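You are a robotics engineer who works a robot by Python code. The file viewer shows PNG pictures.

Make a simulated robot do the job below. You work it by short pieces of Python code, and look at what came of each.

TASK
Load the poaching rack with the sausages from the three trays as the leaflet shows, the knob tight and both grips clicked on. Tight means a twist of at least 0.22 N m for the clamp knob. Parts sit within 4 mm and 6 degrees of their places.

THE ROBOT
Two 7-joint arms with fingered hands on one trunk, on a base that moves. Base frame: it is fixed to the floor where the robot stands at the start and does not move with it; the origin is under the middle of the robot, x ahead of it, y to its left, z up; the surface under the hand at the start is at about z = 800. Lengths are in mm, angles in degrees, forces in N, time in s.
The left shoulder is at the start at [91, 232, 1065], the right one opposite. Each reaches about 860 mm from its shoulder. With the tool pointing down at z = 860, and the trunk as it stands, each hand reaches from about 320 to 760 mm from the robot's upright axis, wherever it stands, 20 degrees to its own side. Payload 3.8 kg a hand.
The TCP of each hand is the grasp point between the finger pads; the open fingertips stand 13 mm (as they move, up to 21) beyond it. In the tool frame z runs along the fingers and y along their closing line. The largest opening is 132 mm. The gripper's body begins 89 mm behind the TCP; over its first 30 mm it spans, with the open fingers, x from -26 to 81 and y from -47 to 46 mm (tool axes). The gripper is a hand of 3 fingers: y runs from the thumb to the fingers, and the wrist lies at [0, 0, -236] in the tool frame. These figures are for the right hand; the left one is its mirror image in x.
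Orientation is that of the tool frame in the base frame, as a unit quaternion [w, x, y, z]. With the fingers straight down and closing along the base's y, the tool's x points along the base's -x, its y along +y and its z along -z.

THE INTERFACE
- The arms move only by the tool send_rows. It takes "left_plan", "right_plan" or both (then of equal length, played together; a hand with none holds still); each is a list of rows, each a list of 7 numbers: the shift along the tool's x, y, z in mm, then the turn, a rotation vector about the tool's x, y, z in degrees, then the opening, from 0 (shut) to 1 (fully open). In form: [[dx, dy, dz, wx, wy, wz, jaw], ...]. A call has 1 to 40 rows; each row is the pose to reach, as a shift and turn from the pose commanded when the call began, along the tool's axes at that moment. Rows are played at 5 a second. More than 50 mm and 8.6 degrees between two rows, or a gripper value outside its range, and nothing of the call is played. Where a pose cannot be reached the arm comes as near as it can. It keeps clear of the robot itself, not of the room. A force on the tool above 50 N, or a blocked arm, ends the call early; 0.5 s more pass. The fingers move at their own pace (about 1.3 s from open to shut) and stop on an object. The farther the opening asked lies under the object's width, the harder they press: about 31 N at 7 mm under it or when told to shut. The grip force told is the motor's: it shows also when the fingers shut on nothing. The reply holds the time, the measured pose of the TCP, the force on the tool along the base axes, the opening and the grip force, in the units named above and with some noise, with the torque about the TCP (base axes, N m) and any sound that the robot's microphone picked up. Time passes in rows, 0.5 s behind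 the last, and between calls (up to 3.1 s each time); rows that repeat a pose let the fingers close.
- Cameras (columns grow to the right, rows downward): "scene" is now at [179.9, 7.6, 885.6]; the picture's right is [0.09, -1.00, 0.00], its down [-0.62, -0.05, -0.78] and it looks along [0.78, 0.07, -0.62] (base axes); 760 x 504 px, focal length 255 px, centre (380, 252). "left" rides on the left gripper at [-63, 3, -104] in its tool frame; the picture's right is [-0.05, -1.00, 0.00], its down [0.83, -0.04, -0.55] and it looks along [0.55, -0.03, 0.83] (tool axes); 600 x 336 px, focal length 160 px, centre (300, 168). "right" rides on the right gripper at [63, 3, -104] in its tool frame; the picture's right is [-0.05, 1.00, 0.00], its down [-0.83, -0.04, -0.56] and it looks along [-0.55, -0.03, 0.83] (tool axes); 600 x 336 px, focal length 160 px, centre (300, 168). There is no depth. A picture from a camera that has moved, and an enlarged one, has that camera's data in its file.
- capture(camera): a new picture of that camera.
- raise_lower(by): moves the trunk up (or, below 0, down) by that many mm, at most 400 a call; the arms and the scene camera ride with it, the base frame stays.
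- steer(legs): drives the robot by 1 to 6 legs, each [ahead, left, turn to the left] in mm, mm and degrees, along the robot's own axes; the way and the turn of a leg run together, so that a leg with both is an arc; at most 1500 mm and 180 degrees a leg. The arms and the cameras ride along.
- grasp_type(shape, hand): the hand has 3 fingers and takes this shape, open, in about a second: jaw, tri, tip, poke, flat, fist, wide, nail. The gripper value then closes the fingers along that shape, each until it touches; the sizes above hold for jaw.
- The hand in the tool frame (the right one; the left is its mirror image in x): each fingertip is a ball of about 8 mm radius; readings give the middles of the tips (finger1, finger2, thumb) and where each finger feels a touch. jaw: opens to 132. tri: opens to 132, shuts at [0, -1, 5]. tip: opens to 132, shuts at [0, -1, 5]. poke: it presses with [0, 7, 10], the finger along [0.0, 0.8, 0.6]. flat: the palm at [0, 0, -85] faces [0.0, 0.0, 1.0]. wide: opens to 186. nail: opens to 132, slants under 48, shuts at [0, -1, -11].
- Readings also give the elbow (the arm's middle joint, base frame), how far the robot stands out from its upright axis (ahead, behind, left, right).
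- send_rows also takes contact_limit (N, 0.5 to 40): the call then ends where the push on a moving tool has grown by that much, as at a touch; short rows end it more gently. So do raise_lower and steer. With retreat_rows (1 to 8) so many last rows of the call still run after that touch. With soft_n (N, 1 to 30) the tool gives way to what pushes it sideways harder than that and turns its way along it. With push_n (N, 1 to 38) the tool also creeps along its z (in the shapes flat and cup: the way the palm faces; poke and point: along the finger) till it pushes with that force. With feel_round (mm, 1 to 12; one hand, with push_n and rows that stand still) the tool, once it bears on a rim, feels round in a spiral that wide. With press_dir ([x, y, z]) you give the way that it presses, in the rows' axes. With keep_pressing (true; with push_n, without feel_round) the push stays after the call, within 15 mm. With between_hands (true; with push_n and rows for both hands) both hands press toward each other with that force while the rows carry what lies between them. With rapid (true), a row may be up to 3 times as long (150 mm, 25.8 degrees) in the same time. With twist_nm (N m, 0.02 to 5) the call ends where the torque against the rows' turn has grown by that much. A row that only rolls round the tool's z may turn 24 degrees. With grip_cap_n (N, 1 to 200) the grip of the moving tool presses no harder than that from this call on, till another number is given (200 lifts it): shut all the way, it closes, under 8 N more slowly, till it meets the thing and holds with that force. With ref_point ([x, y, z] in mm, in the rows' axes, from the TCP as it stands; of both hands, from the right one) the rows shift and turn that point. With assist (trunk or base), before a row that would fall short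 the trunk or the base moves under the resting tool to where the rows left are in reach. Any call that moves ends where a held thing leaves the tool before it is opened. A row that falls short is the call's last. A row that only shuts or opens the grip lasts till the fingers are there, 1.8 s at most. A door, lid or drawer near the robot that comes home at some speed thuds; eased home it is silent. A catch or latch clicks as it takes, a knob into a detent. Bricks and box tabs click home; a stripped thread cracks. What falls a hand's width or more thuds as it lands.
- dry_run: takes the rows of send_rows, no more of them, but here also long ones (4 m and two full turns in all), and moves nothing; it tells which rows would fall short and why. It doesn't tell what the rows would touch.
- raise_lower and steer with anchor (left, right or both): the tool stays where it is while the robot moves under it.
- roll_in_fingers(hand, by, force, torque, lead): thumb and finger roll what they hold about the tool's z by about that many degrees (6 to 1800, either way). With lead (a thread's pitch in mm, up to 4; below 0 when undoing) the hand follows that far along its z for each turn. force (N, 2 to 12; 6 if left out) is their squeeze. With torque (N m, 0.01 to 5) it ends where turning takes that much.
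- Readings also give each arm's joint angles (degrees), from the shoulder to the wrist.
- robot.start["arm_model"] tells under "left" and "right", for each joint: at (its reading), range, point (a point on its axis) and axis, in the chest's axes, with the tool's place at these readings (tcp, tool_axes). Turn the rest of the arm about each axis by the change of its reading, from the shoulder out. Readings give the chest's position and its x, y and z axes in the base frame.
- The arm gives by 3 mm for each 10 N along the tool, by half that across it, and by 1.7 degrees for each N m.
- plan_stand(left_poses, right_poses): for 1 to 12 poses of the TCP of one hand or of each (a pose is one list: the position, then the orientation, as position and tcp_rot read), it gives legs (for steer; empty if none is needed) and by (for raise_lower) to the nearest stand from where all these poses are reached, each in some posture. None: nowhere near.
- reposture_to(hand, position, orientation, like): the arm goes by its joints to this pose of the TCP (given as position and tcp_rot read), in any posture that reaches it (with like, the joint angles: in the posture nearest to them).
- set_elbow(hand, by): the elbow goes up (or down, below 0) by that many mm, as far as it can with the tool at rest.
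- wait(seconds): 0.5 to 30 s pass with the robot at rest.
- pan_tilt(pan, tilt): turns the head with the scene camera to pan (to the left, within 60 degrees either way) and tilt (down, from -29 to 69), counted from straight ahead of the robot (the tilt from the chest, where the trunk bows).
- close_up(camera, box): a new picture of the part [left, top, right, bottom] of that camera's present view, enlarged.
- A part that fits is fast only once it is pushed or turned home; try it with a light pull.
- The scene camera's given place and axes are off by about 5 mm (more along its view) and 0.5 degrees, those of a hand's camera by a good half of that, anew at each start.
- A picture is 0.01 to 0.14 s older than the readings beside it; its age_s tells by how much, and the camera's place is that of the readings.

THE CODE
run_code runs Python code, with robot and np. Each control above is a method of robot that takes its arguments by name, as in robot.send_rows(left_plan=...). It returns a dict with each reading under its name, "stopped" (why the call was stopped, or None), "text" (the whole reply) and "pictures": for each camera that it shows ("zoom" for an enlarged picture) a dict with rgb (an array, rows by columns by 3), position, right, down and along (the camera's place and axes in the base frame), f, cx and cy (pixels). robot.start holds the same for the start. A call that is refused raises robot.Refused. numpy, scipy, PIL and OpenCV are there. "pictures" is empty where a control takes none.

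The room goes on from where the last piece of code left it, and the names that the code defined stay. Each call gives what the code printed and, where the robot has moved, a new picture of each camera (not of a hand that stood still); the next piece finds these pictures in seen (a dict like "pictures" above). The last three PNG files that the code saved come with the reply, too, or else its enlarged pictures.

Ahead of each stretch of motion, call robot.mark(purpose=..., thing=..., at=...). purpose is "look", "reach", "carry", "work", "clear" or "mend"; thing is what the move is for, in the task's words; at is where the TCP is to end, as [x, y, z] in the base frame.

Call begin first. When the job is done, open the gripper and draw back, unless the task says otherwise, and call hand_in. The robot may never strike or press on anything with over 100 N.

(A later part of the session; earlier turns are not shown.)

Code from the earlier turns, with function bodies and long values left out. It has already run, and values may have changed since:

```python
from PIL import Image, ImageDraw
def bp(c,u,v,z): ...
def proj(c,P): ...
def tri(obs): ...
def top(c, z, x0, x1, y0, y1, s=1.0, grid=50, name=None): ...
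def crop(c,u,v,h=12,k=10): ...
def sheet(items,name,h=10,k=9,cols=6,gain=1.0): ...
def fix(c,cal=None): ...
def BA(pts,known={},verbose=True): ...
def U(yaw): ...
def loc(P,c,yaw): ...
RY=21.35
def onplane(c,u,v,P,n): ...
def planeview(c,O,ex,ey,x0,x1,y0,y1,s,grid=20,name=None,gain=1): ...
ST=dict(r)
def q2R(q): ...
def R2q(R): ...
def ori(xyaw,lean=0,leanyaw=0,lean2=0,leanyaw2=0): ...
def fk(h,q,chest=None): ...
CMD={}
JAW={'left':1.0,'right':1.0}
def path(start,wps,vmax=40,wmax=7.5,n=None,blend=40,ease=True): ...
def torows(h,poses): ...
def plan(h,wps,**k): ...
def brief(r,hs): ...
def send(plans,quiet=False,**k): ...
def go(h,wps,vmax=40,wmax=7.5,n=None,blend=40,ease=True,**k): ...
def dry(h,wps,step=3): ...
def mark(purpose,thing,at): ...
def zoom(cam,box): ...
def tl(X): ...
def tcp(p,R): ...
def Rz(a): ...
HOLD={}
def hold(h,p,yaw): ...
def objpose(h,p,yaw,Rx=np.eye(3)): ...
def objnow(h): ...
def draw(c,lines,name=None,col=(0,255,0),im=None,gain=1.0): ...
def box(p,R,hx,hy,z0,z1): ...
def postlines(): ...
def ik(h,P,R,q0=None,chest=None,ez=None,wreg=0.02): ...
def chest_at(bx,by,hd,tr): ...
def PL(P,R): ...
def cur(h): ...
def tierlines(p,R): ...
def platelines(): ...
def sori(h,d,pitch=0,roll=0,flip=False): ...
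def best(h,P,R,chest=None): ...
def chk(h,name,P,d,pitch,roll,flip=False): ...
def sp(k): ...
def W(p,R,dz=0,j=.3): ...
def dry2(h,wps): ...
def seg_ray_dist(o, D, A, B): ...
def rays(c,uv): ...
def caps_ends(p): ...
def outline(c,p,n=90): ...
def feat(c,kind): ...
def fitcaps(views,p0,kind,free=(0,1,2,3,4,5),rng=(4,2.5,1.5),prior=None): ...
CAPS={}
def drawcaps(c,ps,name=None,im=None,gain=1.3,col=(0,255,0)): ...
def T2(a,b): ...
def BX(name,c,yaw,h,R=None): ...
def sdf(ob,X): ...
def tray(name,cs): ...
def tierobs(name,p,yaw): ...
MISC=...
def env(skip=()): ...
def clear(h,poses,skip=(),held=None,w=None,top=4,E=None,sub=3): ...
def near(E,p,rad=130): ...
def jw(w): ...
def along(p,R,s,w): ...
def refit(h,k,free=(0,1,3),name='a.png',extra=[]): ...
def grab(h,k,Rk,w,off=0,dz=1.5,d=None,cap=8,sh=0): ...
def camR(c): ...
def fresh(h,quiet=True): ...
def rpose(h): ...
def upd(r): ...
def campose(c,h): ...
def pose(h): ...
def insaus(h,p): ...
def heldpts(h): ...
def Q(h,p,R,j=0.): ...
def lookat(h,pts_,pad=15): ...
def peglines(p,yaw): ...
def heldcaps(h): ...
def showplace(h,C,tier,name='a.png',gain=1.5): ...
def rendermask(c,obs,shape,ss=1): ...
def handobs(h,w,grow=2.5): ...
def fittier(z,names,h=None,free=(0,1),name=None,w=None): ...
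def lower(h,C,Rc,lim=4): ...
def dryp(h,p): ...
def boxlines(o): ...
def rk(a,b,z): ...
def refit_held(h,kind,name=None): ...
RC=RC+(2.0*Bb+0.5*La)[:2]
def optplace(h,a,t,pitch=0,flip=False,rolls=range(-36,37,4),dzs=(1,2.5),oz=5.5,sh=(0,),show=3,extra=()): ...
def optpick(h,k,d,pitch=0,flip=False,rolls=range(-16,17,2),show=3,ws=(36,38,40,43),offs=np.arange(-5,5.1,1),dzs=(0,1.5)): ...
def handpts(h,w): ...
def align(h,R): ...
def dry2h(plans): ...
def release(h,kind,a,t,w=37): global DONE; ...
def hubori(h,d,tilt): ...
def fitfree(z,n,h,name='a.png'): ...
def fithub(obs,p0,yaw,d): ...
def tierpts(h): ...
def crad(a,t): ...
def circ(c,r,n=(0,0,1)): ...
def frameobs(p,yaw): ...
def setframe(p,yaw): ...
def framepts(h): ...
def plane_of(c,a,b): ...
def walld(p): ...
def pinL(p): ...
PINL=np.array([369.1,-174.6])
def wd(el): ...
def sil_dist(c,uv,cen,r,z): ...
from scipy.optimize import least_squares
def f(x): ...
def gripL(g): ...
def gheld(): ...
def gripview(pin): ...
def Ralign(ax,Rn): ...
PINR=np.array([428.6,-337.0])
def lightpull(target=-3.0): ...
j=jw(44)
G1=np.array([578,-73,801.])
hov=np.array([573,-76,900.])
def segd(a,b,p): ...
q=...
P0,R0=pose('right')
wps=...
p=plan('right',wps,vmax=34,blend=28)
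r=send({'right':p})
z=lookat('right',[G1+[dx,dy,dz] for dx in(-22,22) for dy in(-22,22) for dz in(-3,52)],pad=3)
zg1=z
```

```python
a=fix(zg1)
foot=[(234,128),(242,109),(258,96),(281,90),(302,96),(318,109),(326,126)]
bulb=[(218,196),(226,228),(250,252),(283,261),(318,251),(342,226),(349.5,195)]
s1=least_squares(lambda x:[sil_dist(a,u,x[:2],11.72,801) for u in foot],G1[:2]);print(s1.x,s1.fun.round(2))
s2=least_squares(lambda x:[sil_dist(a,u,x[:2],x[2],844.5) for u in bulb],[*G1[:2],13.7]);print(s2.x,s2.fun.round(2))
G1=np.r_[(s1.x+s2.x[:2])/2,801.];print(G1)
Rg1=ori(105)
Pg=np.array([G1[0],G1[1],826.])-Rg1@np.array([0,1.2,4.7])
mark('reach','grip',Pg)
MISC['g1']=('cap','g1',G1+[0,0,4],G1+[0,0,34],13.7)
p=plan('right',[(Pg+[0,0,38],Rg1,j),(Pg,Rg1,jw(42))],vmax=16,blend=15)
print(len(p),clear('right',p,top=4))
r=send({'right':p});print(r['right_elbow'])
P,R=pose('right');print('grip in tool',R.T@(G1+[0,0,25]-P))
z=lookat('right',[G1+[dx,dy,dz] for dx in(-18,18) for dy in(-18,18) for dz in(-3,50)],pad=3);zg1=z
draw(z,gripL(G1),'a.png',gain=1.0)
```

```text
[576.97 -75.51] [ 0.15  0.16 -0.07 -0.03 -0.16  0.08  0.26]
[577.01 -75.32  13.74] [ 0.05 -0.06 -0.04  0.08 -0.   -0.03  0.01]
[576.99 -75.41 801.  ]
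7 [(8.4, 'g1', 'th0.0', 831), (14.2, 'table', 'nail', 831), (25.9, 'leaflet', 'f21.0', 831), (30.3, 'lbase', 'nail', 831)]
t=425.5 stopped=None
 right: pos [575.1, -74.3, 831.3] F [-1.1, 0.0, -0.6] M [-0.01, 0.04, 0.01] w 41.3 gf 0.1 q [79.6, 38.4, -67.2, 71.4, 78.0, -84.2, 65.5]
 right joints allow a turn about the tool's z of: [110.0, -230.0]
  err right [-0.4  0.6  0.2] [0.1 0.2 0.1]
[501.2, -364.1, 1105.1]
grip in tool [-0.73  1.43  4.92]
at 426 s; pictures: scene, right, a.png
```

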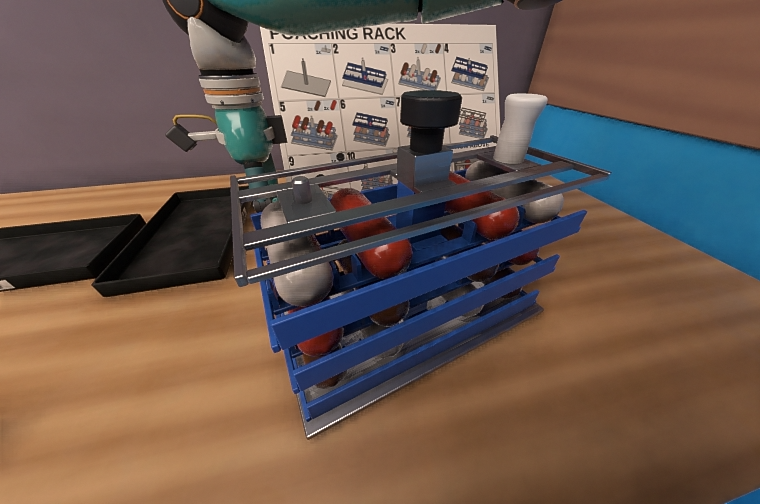

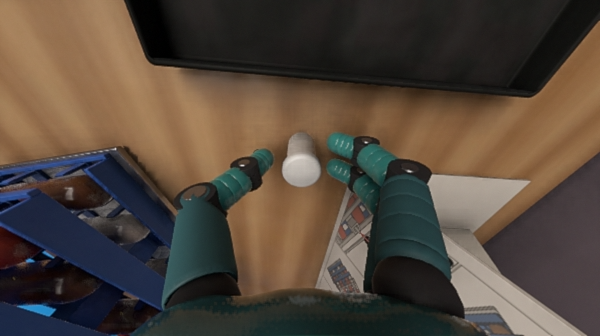

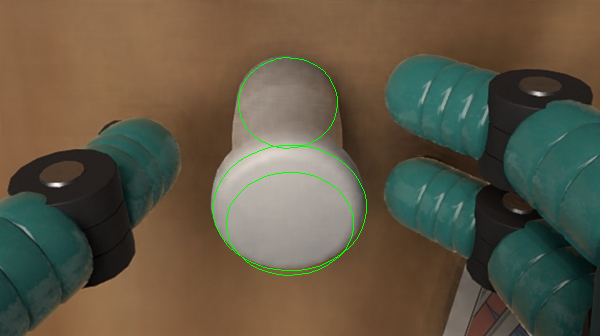

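```python
r=upd(robot.send_rows(right_plan=[[0,0,0,0,0,0,0.0]],grip_cap_n=28));JAW['right']=0.0;brief(r,['right']);print(r['right_fingertips'])
P,R=pose('right')
z=lookat('right',[G1+[dx,dy,dz] for dx in(-18,18) for dy in(-18,18) for dz in(-3,50)],pad=3);zg1=z
draw(z,gripL(G1),gain=1.0).resize((1200,672),Image.BICUBIC).save('a.png')
HOLD['right']=(np.array([0.1,0.5,P[2]-801]),ori(111).T);print(HOLD['right'][0])
Rp=ori(111)
Pp=np.r_[PINL,968.5+28]-Rp@HOLD['right'][0]
wps=[(P+[-3,-1,70],ori(105),0.),(np.array([515,-105,1015.]),ori(107),0.),(np.array([435,-143,1036.]),ori(110),0.),(Pp,Rp,0.)]
p=plan('right',wps,vmax=34,blend=35)
print(len(p),clear('right',p[2:],skip=('g1',),held=gheld(),w=14,top=5));dryp('right',p)
```

```text
t=427.0 stopped=None
 right: pos [575.1, -74.6, 831.3] F [-0.6, 0.3, 0.1] M [0.0, 0.05, -0.02] w 14.0 gf 27.9 q [79.6, 38.4, -67.2, 71.5, 78.0, -84.2, 65.5]
 right joints allow a turn about the tool's z of: [110.0, -230.0] | left_mean force: [0.22, 0.05, -0.1] | right_mean force: [0.1, 0.02, 0.03] | right_touch: [[8.3, 12.2, 5.1], [-7.3, 12.9, 5.3], [-1.0, -6.8, 4.5]]
[[12.7, 16.0, 5.5], [-11.6, 16.9, 4.8], [-0.2, -12.7, 4.0]]
[ 0.1   0.5  29.94]
13 [(25.5, 'Fpin', 'held', 1026), (38.9, 'Fpad', 'held', 1026), (41.1, 'Frail', 'held', 1028), (43.3, 'Fpin', 'nail', 1027), (44.2, 'Fside', 'held', 1032)]
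dry: every row is in reach
at 427 s; pictures: scene, right, a.png
```

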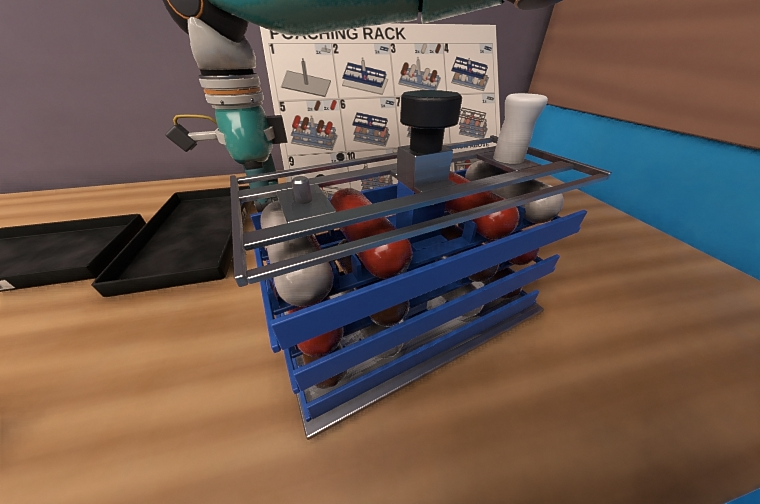

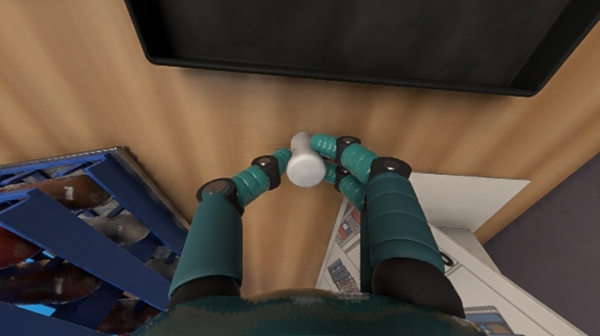

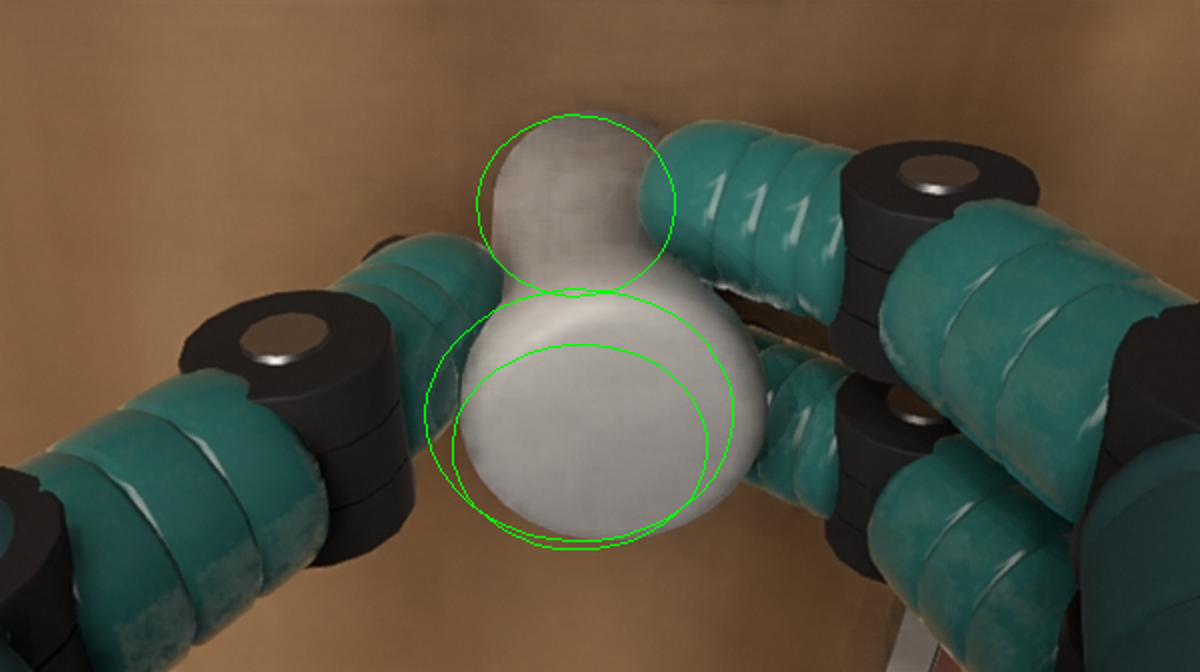

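```python
HOLD['right']=(np.array([-0.3,3.3,29.9]),ori(111).T)
Pp=np.r_[PINL,968.5+28]-Rp@HOLD['right'][0]
wps[-1]=(Pp,Rp,0.)
p=plan('right',wps,vmax=34,blend=35)
mark('carry','grip',np.r_[PINL,985.4])
r=send({'right':p});print(r['right_elbow'])
MISC.pop('g1',None)
zs,zh=gripview(PINL)
```

```text
t=430.0 stopped=None
 right: pos [365.3, -175.9, 1025.5] F [-1.1, 0.0, 0.0] M [0.01, 0.02, 0.01] w 14.4 gf 27.8 q [93.0, 56.3, -57.8, 128.9, 102.1, -98.1, 105.3]
 right joints allow a turn about the tool's z of: [70.0, -280.0] | right_touch: [[7.4, 12.4, 5.1], [-8.1, 14.5, 4.9], [-0.9, -6.1, 4.1]]
  err right [ 0.1  0.3 -0.8] [-0.  -0.1 -0. ]
[517.0, -428.1, 1215.9]
grip bottom [ 369.18 -174.34  995.74] pin [ 369.1 -174.6]
at 430 s; pictures: scene, right, a.png, b.png
```

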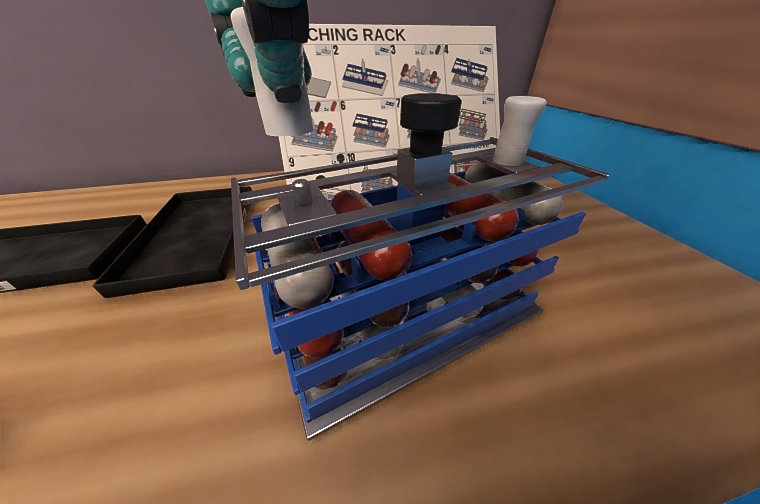

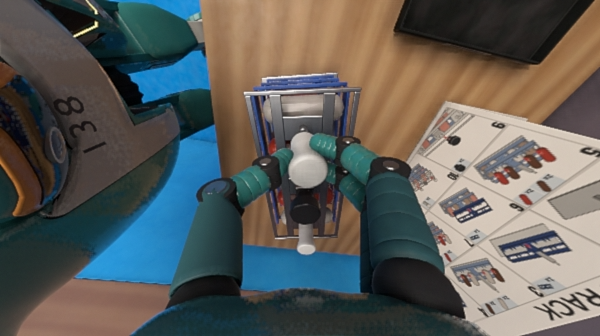

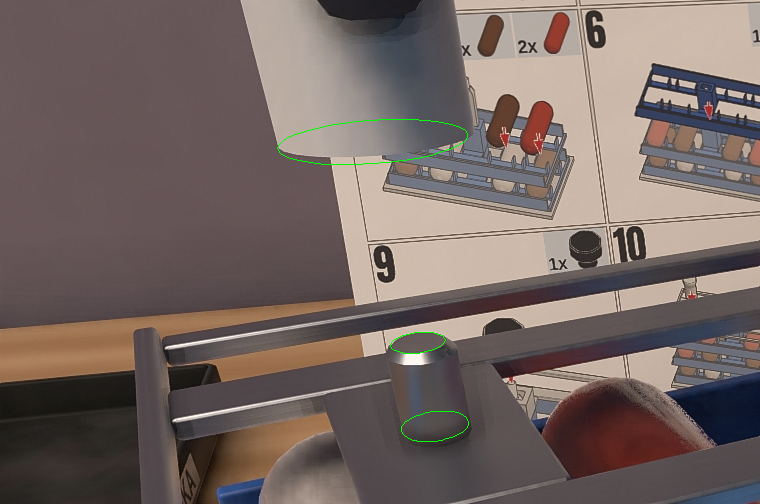

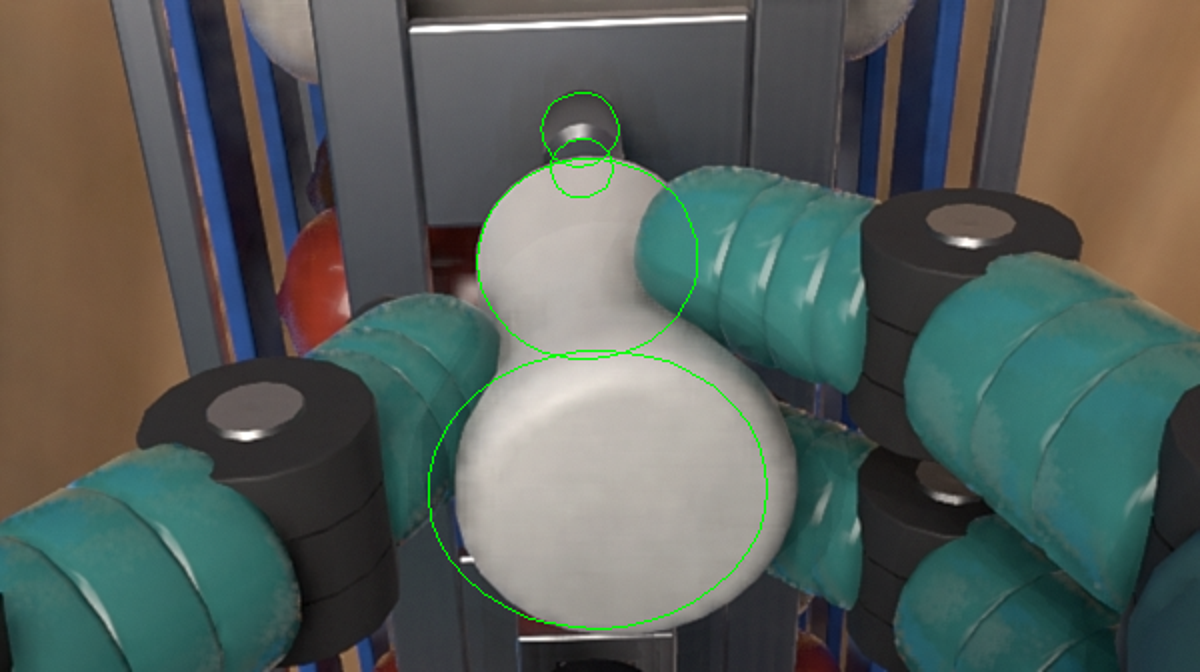

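```python
ax=np.array([0.0,0.05,-1]);ax/=np.linalg.norm(ax)
Rp=Ralign(ax,ori(111));ft=HOLD['right'][0];HOLD['right']=(ft,Rp.T)
PINL=np.array([369.4,-174.5])
Pp=np.r_[PINL,971.5]-Rp@ft
r=go('right',[(Pp,Rp,0.)],vmax=8,contact_limit=5)
zs,zh=gripview(PINL)
```

```text
t=431.8 stopped=None
 right: pos [364.4, -175.6, 1002.0] F [0.2, -0.4, -0.3] M [0.01, -0.02, 0.06] w 13.9 gf 28.1 q [91.0, 55.7, -60.1, 131.9, 96.2, -96.6, 107.6]
 right joints allow a turn about the tool's z of: [60.0, -280.0] | right_touch: [[8.1, 12.1, 4.7], [-8.0, 12.8, 4.6], [-0.9, -7.0, 3.6]]
  err right [-0.4 -0.4  1.6] [-0.2  0.1 -0.1]
grip bottom [ 368.91 -175.01  973.07] pin [ 369.4 -174.5]
at 432 s; pictures: scene, right, a.png, b.png
```

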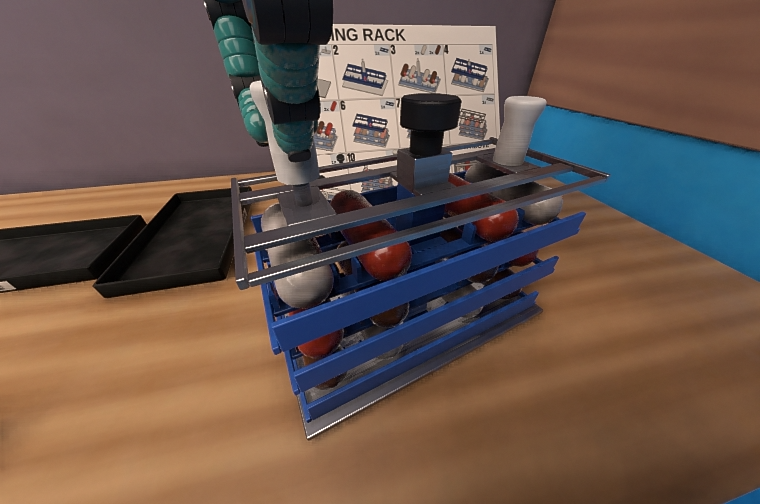

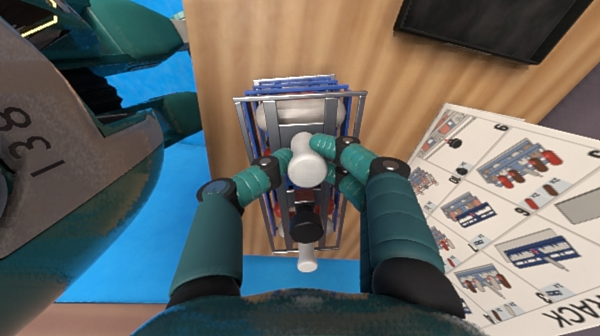

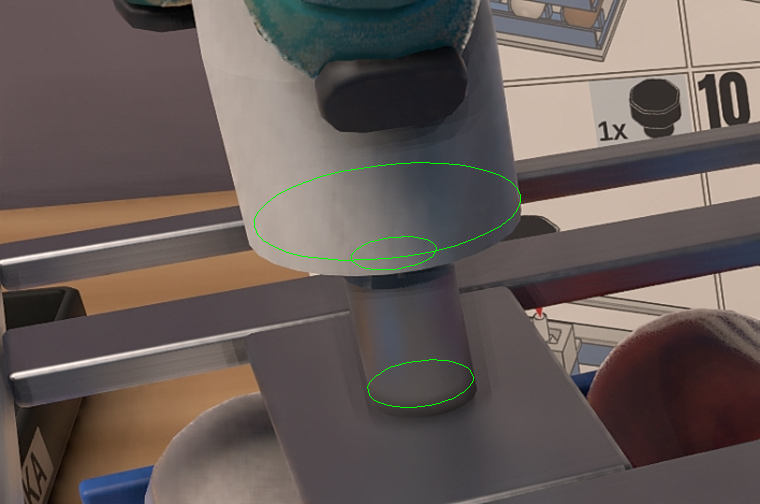

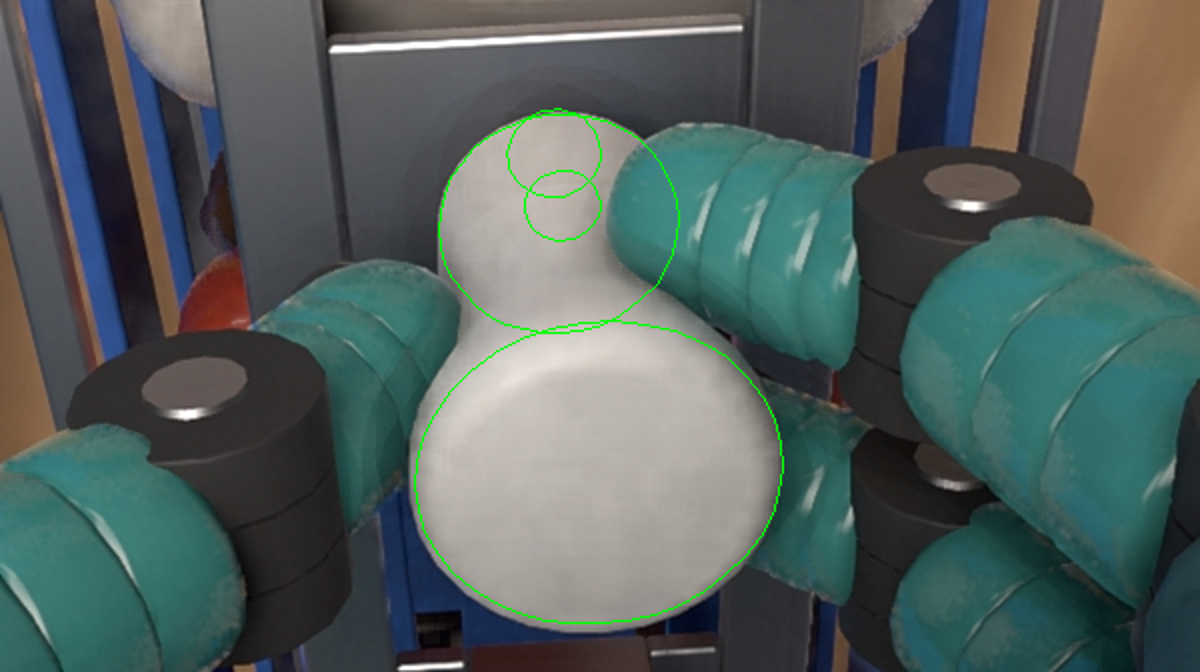

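```python
P,R=pose('right');dn=[float(x) for x in R.T@np.array([0,0,-1.])]
mark('work','grip',np.r_[P[:2],985])
d=R.T@np.array([0.4,0.1,0])
r=upd(robot.send_rows(right_plan=[[*map(float,d),0,0,0,0.0]]*6,push_n=3,press_dir=dn));CMD.pop('right',None);brief(r,['right'])
o,_=objnow('right');print(o)
if o[2]<966:
    r=upd(robot.send_rows(right_plan=[[0,0,0,0,0,0,0.0]]*8,push_n=15,press_dir=dn,grip_cap_n=200));CMD.pop('right',None);brief(r,['right'])
zs,zh=gripview(PINL)
```

```text
t=433.1 stopped=None
 right: pos [364.7, -175.5, 995.7] F [0.0, 0.0, -0.3] M [0.0, -0.02, 0.01] w 13.8 gf 27.8 q [90.4, 55.5, -60.7, 132.0, 95.3, -96.3, 107.5]
 right joints allow a turn about the tool's z of: [60.0, -280.0] | left_mean force: [0.1, 0.31, 0.0] | right_mean force: [-0.19, -0.03, 0.28] | right_touch: [[7.4, 11.7, 5.3], [-8.1, 13.0, 5.5], [-1.1, -7.5, 3.3]]
[ 370.02 -174.05  965.79]
t=434.9 stopped=None
 right: pos [364.0, -176.4, 983.5] F [-1.6, -3.4, 14.5] M [-0.02, 0.0, -0.01] w 14.4 gf 30.6 q [89.0, 55.2, -61.7, 132.6, 92.9, -95.6, 107.8]
 right joints allow a turn about the tool's z of: [60.0, -280.0] | heard: snap | left_mean force: [0.01, 0.0, -0.04] | right_mean force: [-0.99, -1.77, 9.64] | right_touch: [[8.3, 12.1, 5.1], [-7.9, 13.9, 4.3], [-0.4, -6.6, 4.1]]
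grip bottom [ 367.55 -173.29  954.76] pin [ 369.4 -174.5]
at 435 s; pictures: scene, right, a.png, b.png
```

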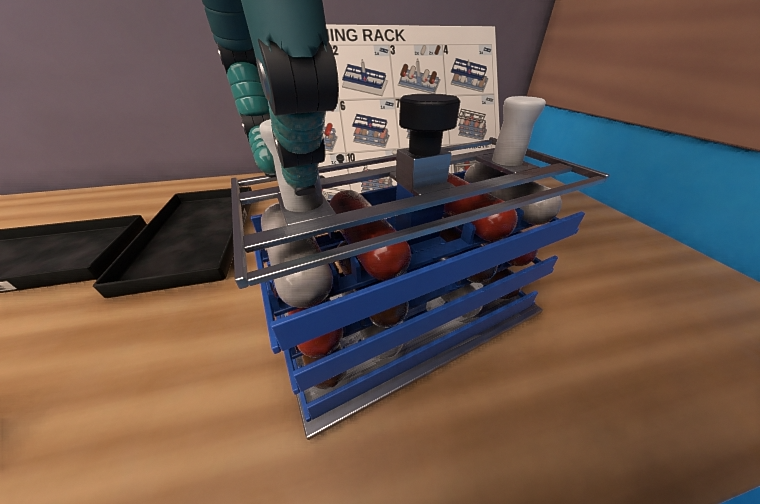

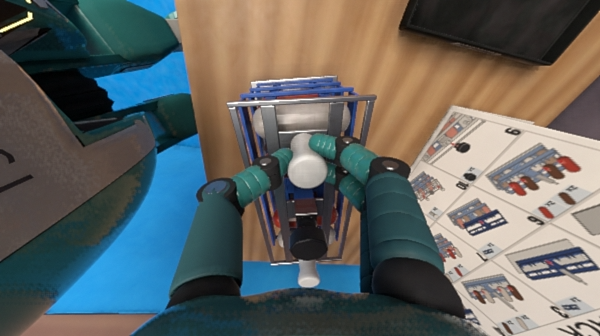

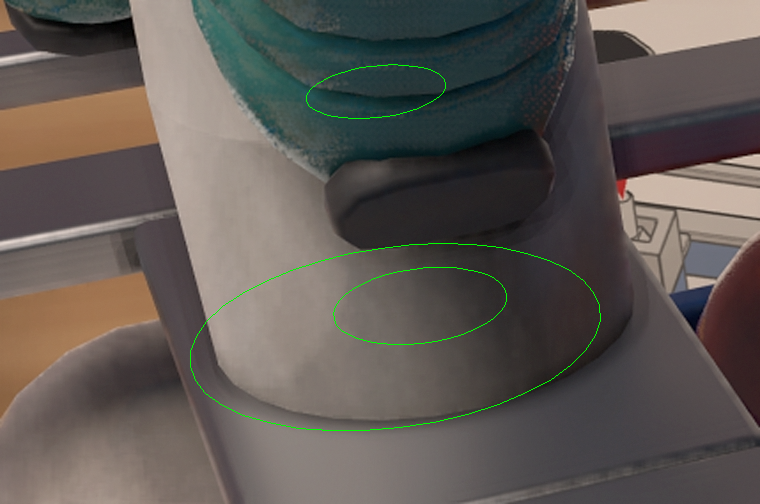

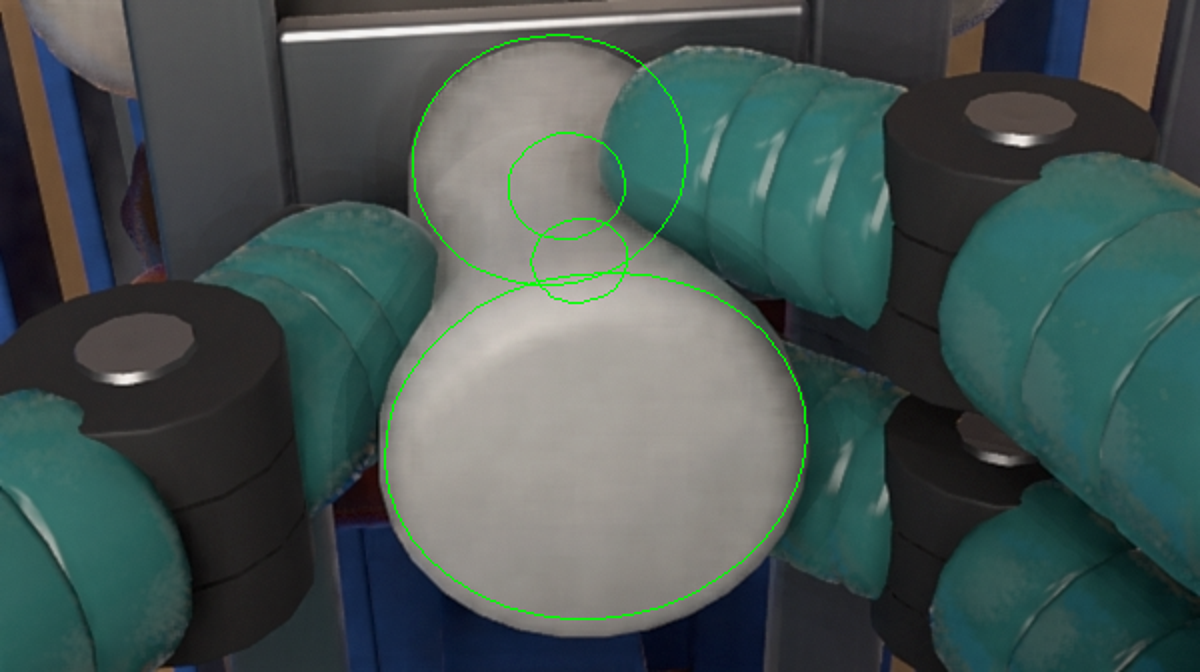

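```python
P,R=pose('right');up=R.T@np.array([0,0,1.])
mark('work','grip',P+[0,0,1.5])
rows=[[*map(float,up*d),0,0,0,0.0] for d in (2.2,4.2,5.6,6.6,6.6,6.6)]
r=upd(robot.send_rows(right_plan=rows));CMD.pop('right',None);brief(r,['right'])
zs,zh=gripview(PINL)
```

```text
t=436.2 stopped=None
 right: pos [363.6, -175.7, 985.1] F [-0.9, -2.9, -0.8] M [-0.01, 0.1, -0.05] w 14.2 gf 30.8 q [89.2, 55.1, -61.6, 132.5, 93.2, -95.7, 107.9]
 right joints allow a turn about the tool's z of: [60.0, -280.0] | left_mean force: [-0.21, 0.34, 0.16] | right_mean force: [-0.84, -2.38, 0.46] | right_touch: [[7.6, 10.7, 4.8], [-8.1, 12.0, 5.0], [-1.0, -7.2, 3.8]]
grip bottom [ 368.3  -174.61  955.75] pin [ 369.4 -174.5]
at 436 s; pictures: scene, a.png, b.png
```

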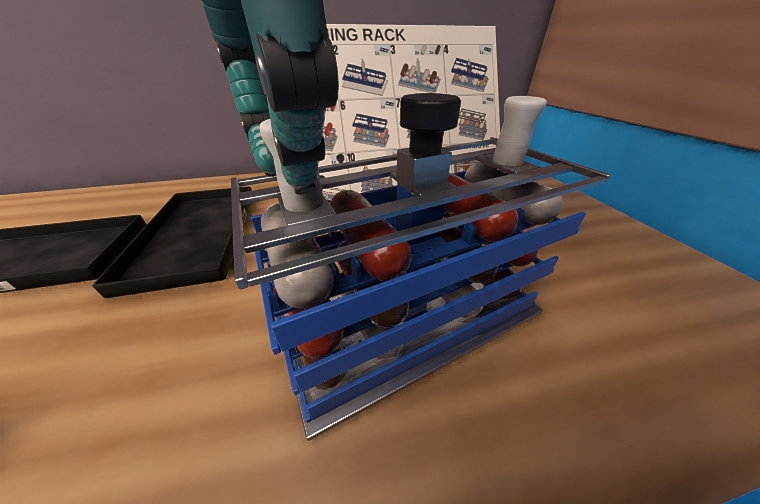

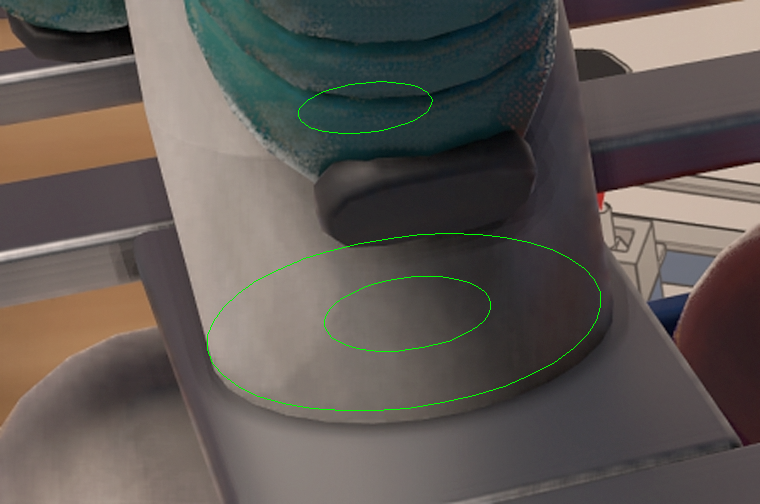

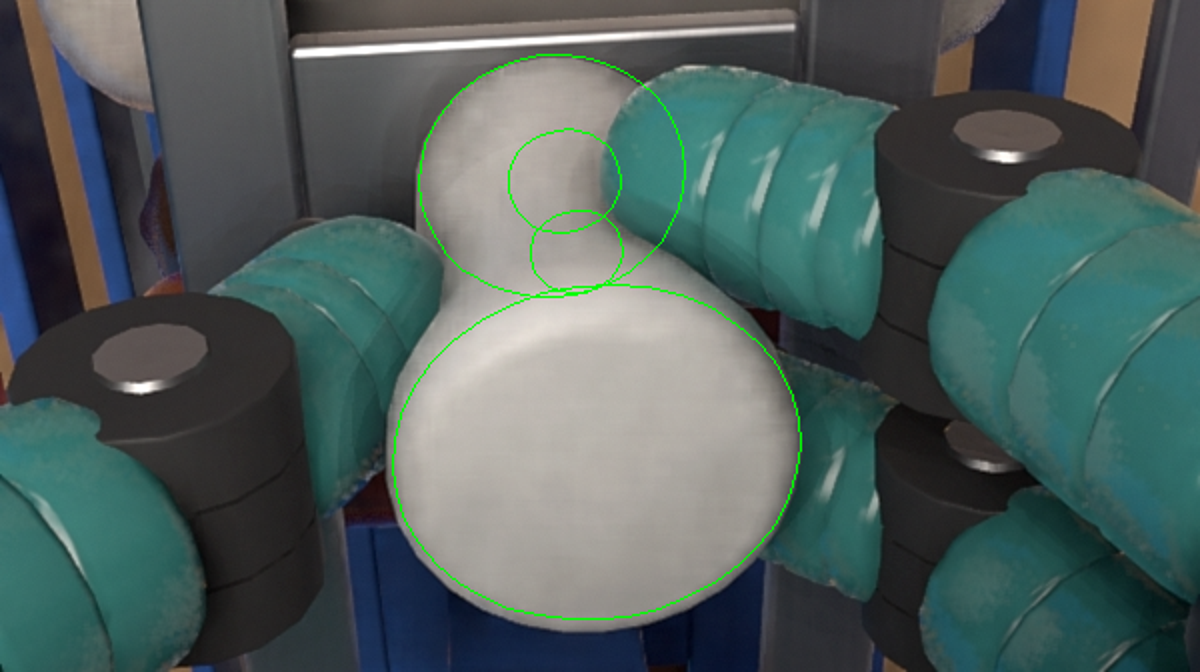

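```python
rows=[[*map(float,up*d),0,0,0,0.0] for d in (1.5,1.5,1.5)]
r=upd(robot.send_rows(right_plan=rows));CMD.pop('right',None);brief(r,['right'])
zs,zh=gripview(PINL)
```

```text
t=436.9 stopped=None
 right: pos [363.7, -175.6, 985.4] F [-1.0, -1.9, -5.1] M [-0.04, 0.04, -0.01] w 14.1 gf 31.1 q [89.2, 55.1, -61.6, 132.5, 93.3, -95.7, 107.9]
 right joints allow a turn about the tool's z of: [60.0, -280.0] | left_mean force: [0.08, 0.23, 0.22] | right_mean force: [-0.49, -2.12, -5.83] | right_touch: [[8.3, 11.2, 5.6], [-7.9, 12.8, 5.0], [-1.0, -6.9, 3.1]]
grip bottom [ 368.37 -174.63  956.07] pin [ 369.4 -174.5]
at 437 s; pictures: scene, a.png, b.png
```

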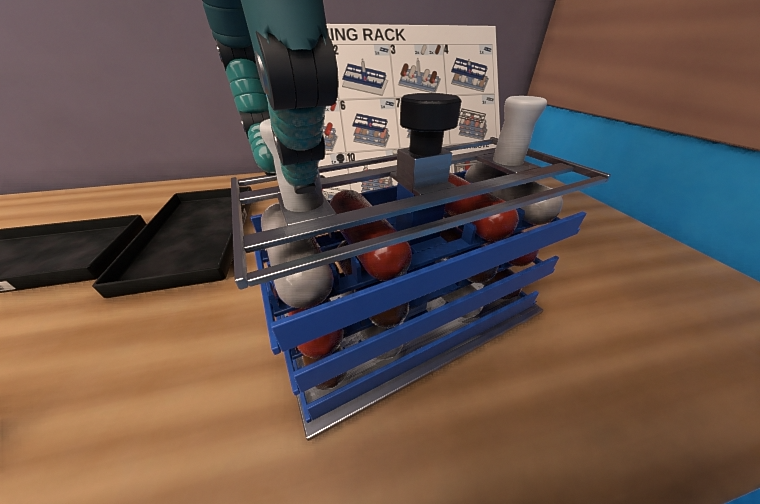

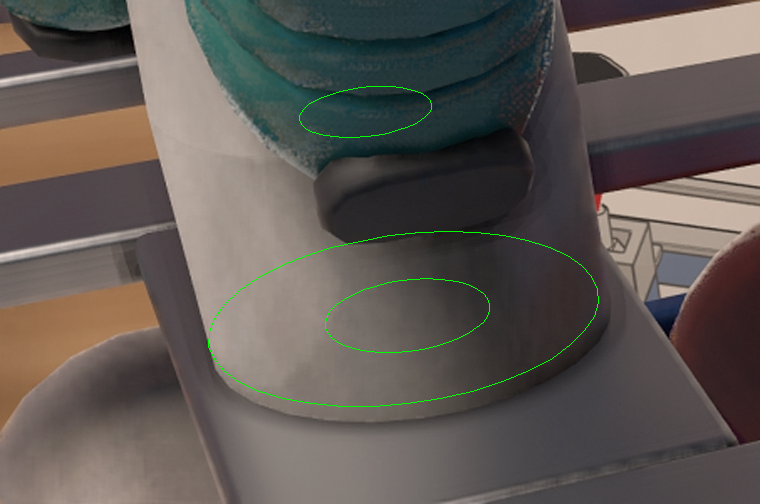

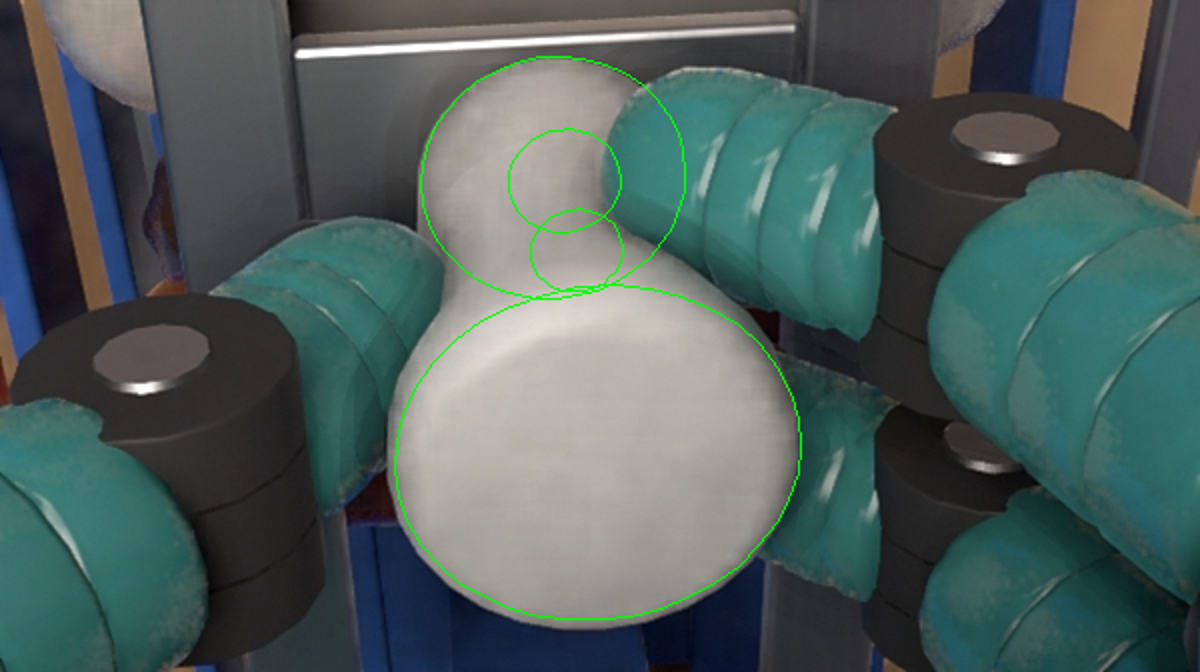

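```python
P0,R0=pose('right')
MISC['gL']=('cap','gL',np.array([*PINL,965.]),np.array([*PINL,990.]),13.7)
j=jw(48)
end=np.array([385,-205,1150.])
mark('clear','grip',end)
r=upd(robot.send_rows(right_plan=[[0,0,0,0,0,0,float(j)]]));JAW['right']=j;CMD.pop('right',None);brief(r,['right'])
P0,R0=pose('right')
p=plan('right',[(P0+[2,1,60],R0,j),(end,ori(111,6,200),jw(90))],vmax=34,blend=25)
print(clear('right',p,top=4))
if dryp('right',p):
    r=send({'right':p})
    z=lookat('right',[rk(a_,b_,z_) for a_ in(-135,135) for b_ in(-70,70) for z_ in(801,1000)],pad=2)
    Image.fromarray(z['rgb']).resize((1200,672),Image.BICUBIC).save('a.png')
    z2=zoom('scene',[200,70,630,450]);Image.fromarray(z2['rgb']).save('b.png')
```

```text
t=438.5 stopped=None
 right: pos [363.7, -175.6, 985.5] F [-0.3, 0.3, -0.1] M [0.01, 0.0, -0.01] w 48.9 gf 0.1 q [89.1, 55.2, -61.5, 132.6, 93.2, -95.7, 107.9]
 right joints allow a turn about the tool's z of: [60.0, -280.0] | left_mean force: [-0.18, -0.21, -0.01] | right_mean force: [0.01, -0.33, -0.17]
[(7.4, 'gL', 'f20.0', 994), (22.0, 'Frail', 'nail', 994), (24.4, 'Fside', 'nail', 994), (25.1, 'Fpin', 'f20.0', 994)]
dry: every row is in reach
t=440.6 stopped=None
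 right: pos [385.8, -204.7, 1151.2] F [0.4, 0.0, -0.1] M [-0.02, -0.01, -0.03] w 86.2 gf 0.1 q [110.4, 66.7, -55.2, 124.2, 117.4, -103.5, 99.1]
 right joints allow a turn about the tool's z of: [80.0, -270.0]
  err right [ 1.1 -0.   0.9] [-0.3  0.4  0. ]
at 441 s; pictures: scene, right, a.png, b.png
```

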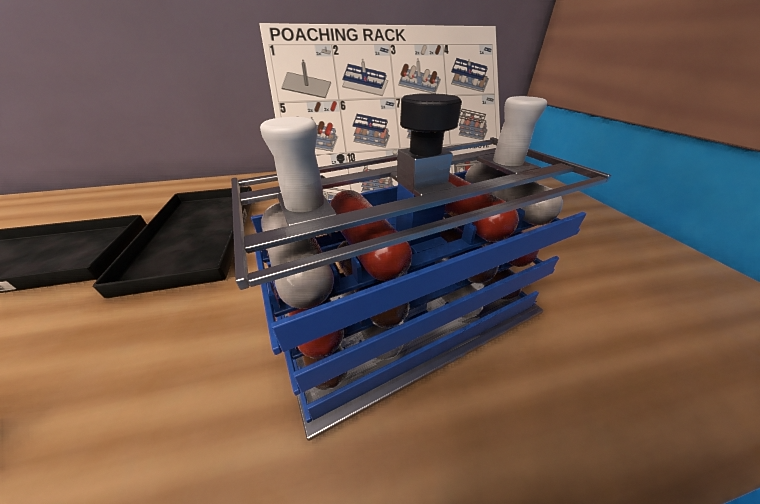

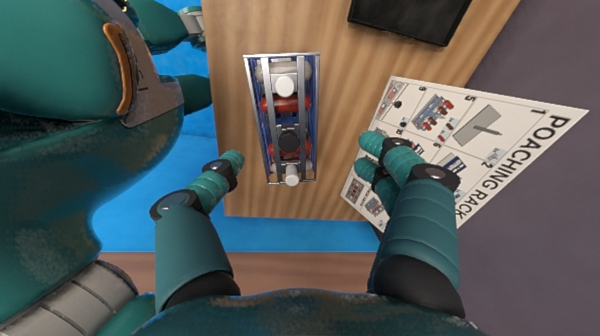

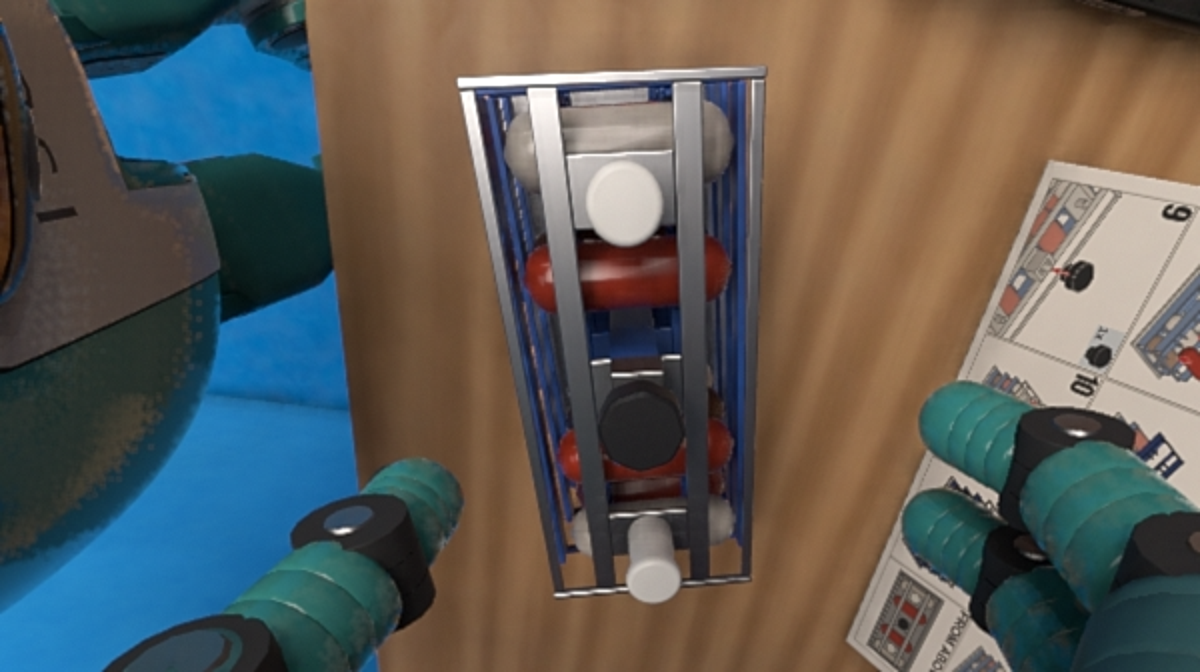

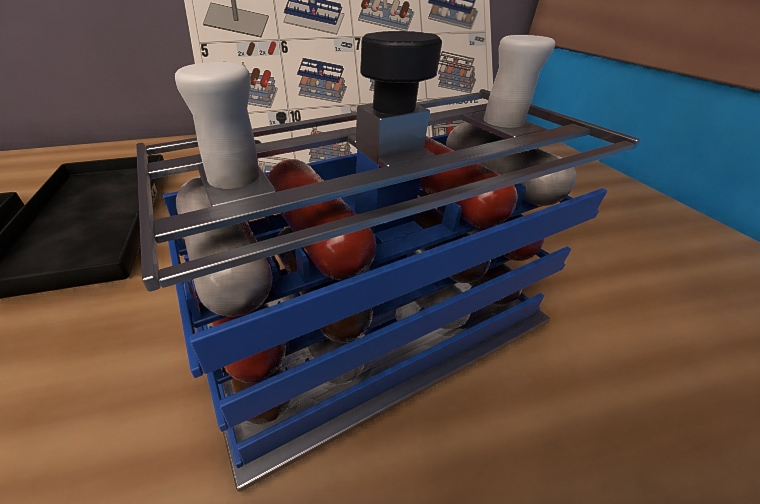

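```python
a=fix(z);nz=np.array([0,0,1.])
C=[onplane(a,u/2,v/2,[0,0,955.5],nz) for u,v in [(459,78),(766,67),(554,598),(750,580)]]
Lc=np.array([loc(c,RC,RY) for c in C]);print(Lc.round(1))
m1=Lc[:2].mean(0);m2=Lc[2:].mean(0);print('frame centre',((m1+m2)/2).round(1),'yaw',np.degrees(np.arctan2(-(m1-m2)[0],(m1-m2)[1])).round(1))
for nm,(e1,e2) in dict(wL=((504,147),(732,138)),rL=((525,279),(732,270)),rR=((558,457),(732,446)),wR=((573,529),(733,521))).items():
    p1,p2=[loc(onplane(a,u/2,v/2,[0,0,932],nz),RC,RY) for u,v in(e1,e2)]
    print(nm,((p1+p2)/2).round(1),np.degrees(np.arctan2((p2-p1)[1],(p2-p1)[0])).round(1))
print({k:(np.round(loc(v[0],RC,RY),1) if isinstance(v,(tuple,list)) else v) for k,v in CAPS.items()})
c=robot.capture(camera='left')['pictures']['left'];Image.fromarray(c['rgb']).resize((1200,672),Image.BICUBIC).save('a.png')
```

```text
[[ -55.6  125.1  955.5]
 [  60.2  122.   955.5]
 [ -63.9 -126.4  955.5]
 [  53.5 -128.6  955.5]]
frame centre [ -1.4  -2.  955.5] yaw -1.7
wL [  1.4  99.8 932. ] -1.7
rL [  0.1  46.  932. ] -2.2
rR [ -0.9 -48.1 932. ] -2.1
wR [ -0.7 -97.6 932. ] -3.5
{'Wp1': array([ 381.01, -209.4 ,  828.7 ,   21.35,   16.  ,   34.5 ,    0.14]), 'Wp2': array([ 415.96, -298.81,  828.7 ,   21.35,   16.  ,   34.5 ,    0.  ]), 'Bp3': array([ 435.25, -348.17,  828.7 ,   21.35,   16.  ,   34.5 ,    0.  ]), 'Bp4': array([ 361.71, -160.04,  828.7 ,   21.35,   16.  ,   34.5 ,    0.  ]), 'Bp5': array([ 415.96, -298.81,  876.  ,   21.35,   16.  ,   34.5 ,    0.  ]), 'Bp6': array([ 381.01, -209.4 ,  876.  ,   21.35,   16.  ,   34.5 ,    0.  ]), 'Rp7': array([ 361.71, -160.04,  876.  ,   21.35,   16.  ,   34.5 ,    0.  ]), 'Rp8': array([ 435.25, -348.17,  876.  ,   21.35,   16.  ,   34.5 ,    0.  ]), 'Rp9': array([ 381.01, -209.4 ,  924.7 ,   21.35,   16.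  ,   34.5 ,    0.  ]), 'Rp10': array([ 415.96, -298.81,  924.7 ,   21.35,   16.  ,   34.5 ,    0.  ]), 'Wp11': array([ 361.71, -160.04,  924.7 ,   21.35,   16.  ,   34.5 ,    0.  ]), 'Wp12': array([ 435.25, -348.17,  924.7 ,   21.35,   16.  ,   34.5 ,    0.  ])}
at 441 s; pictures: a.png
```

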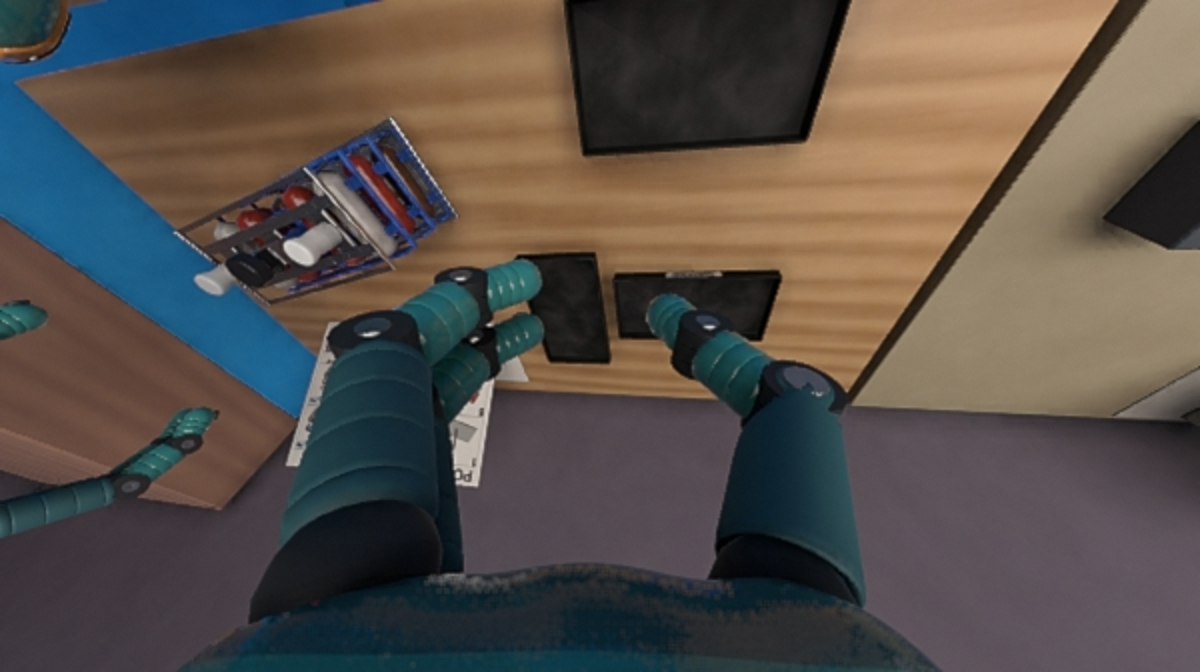

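Request:
hand_in()

```text
Handed in.
```

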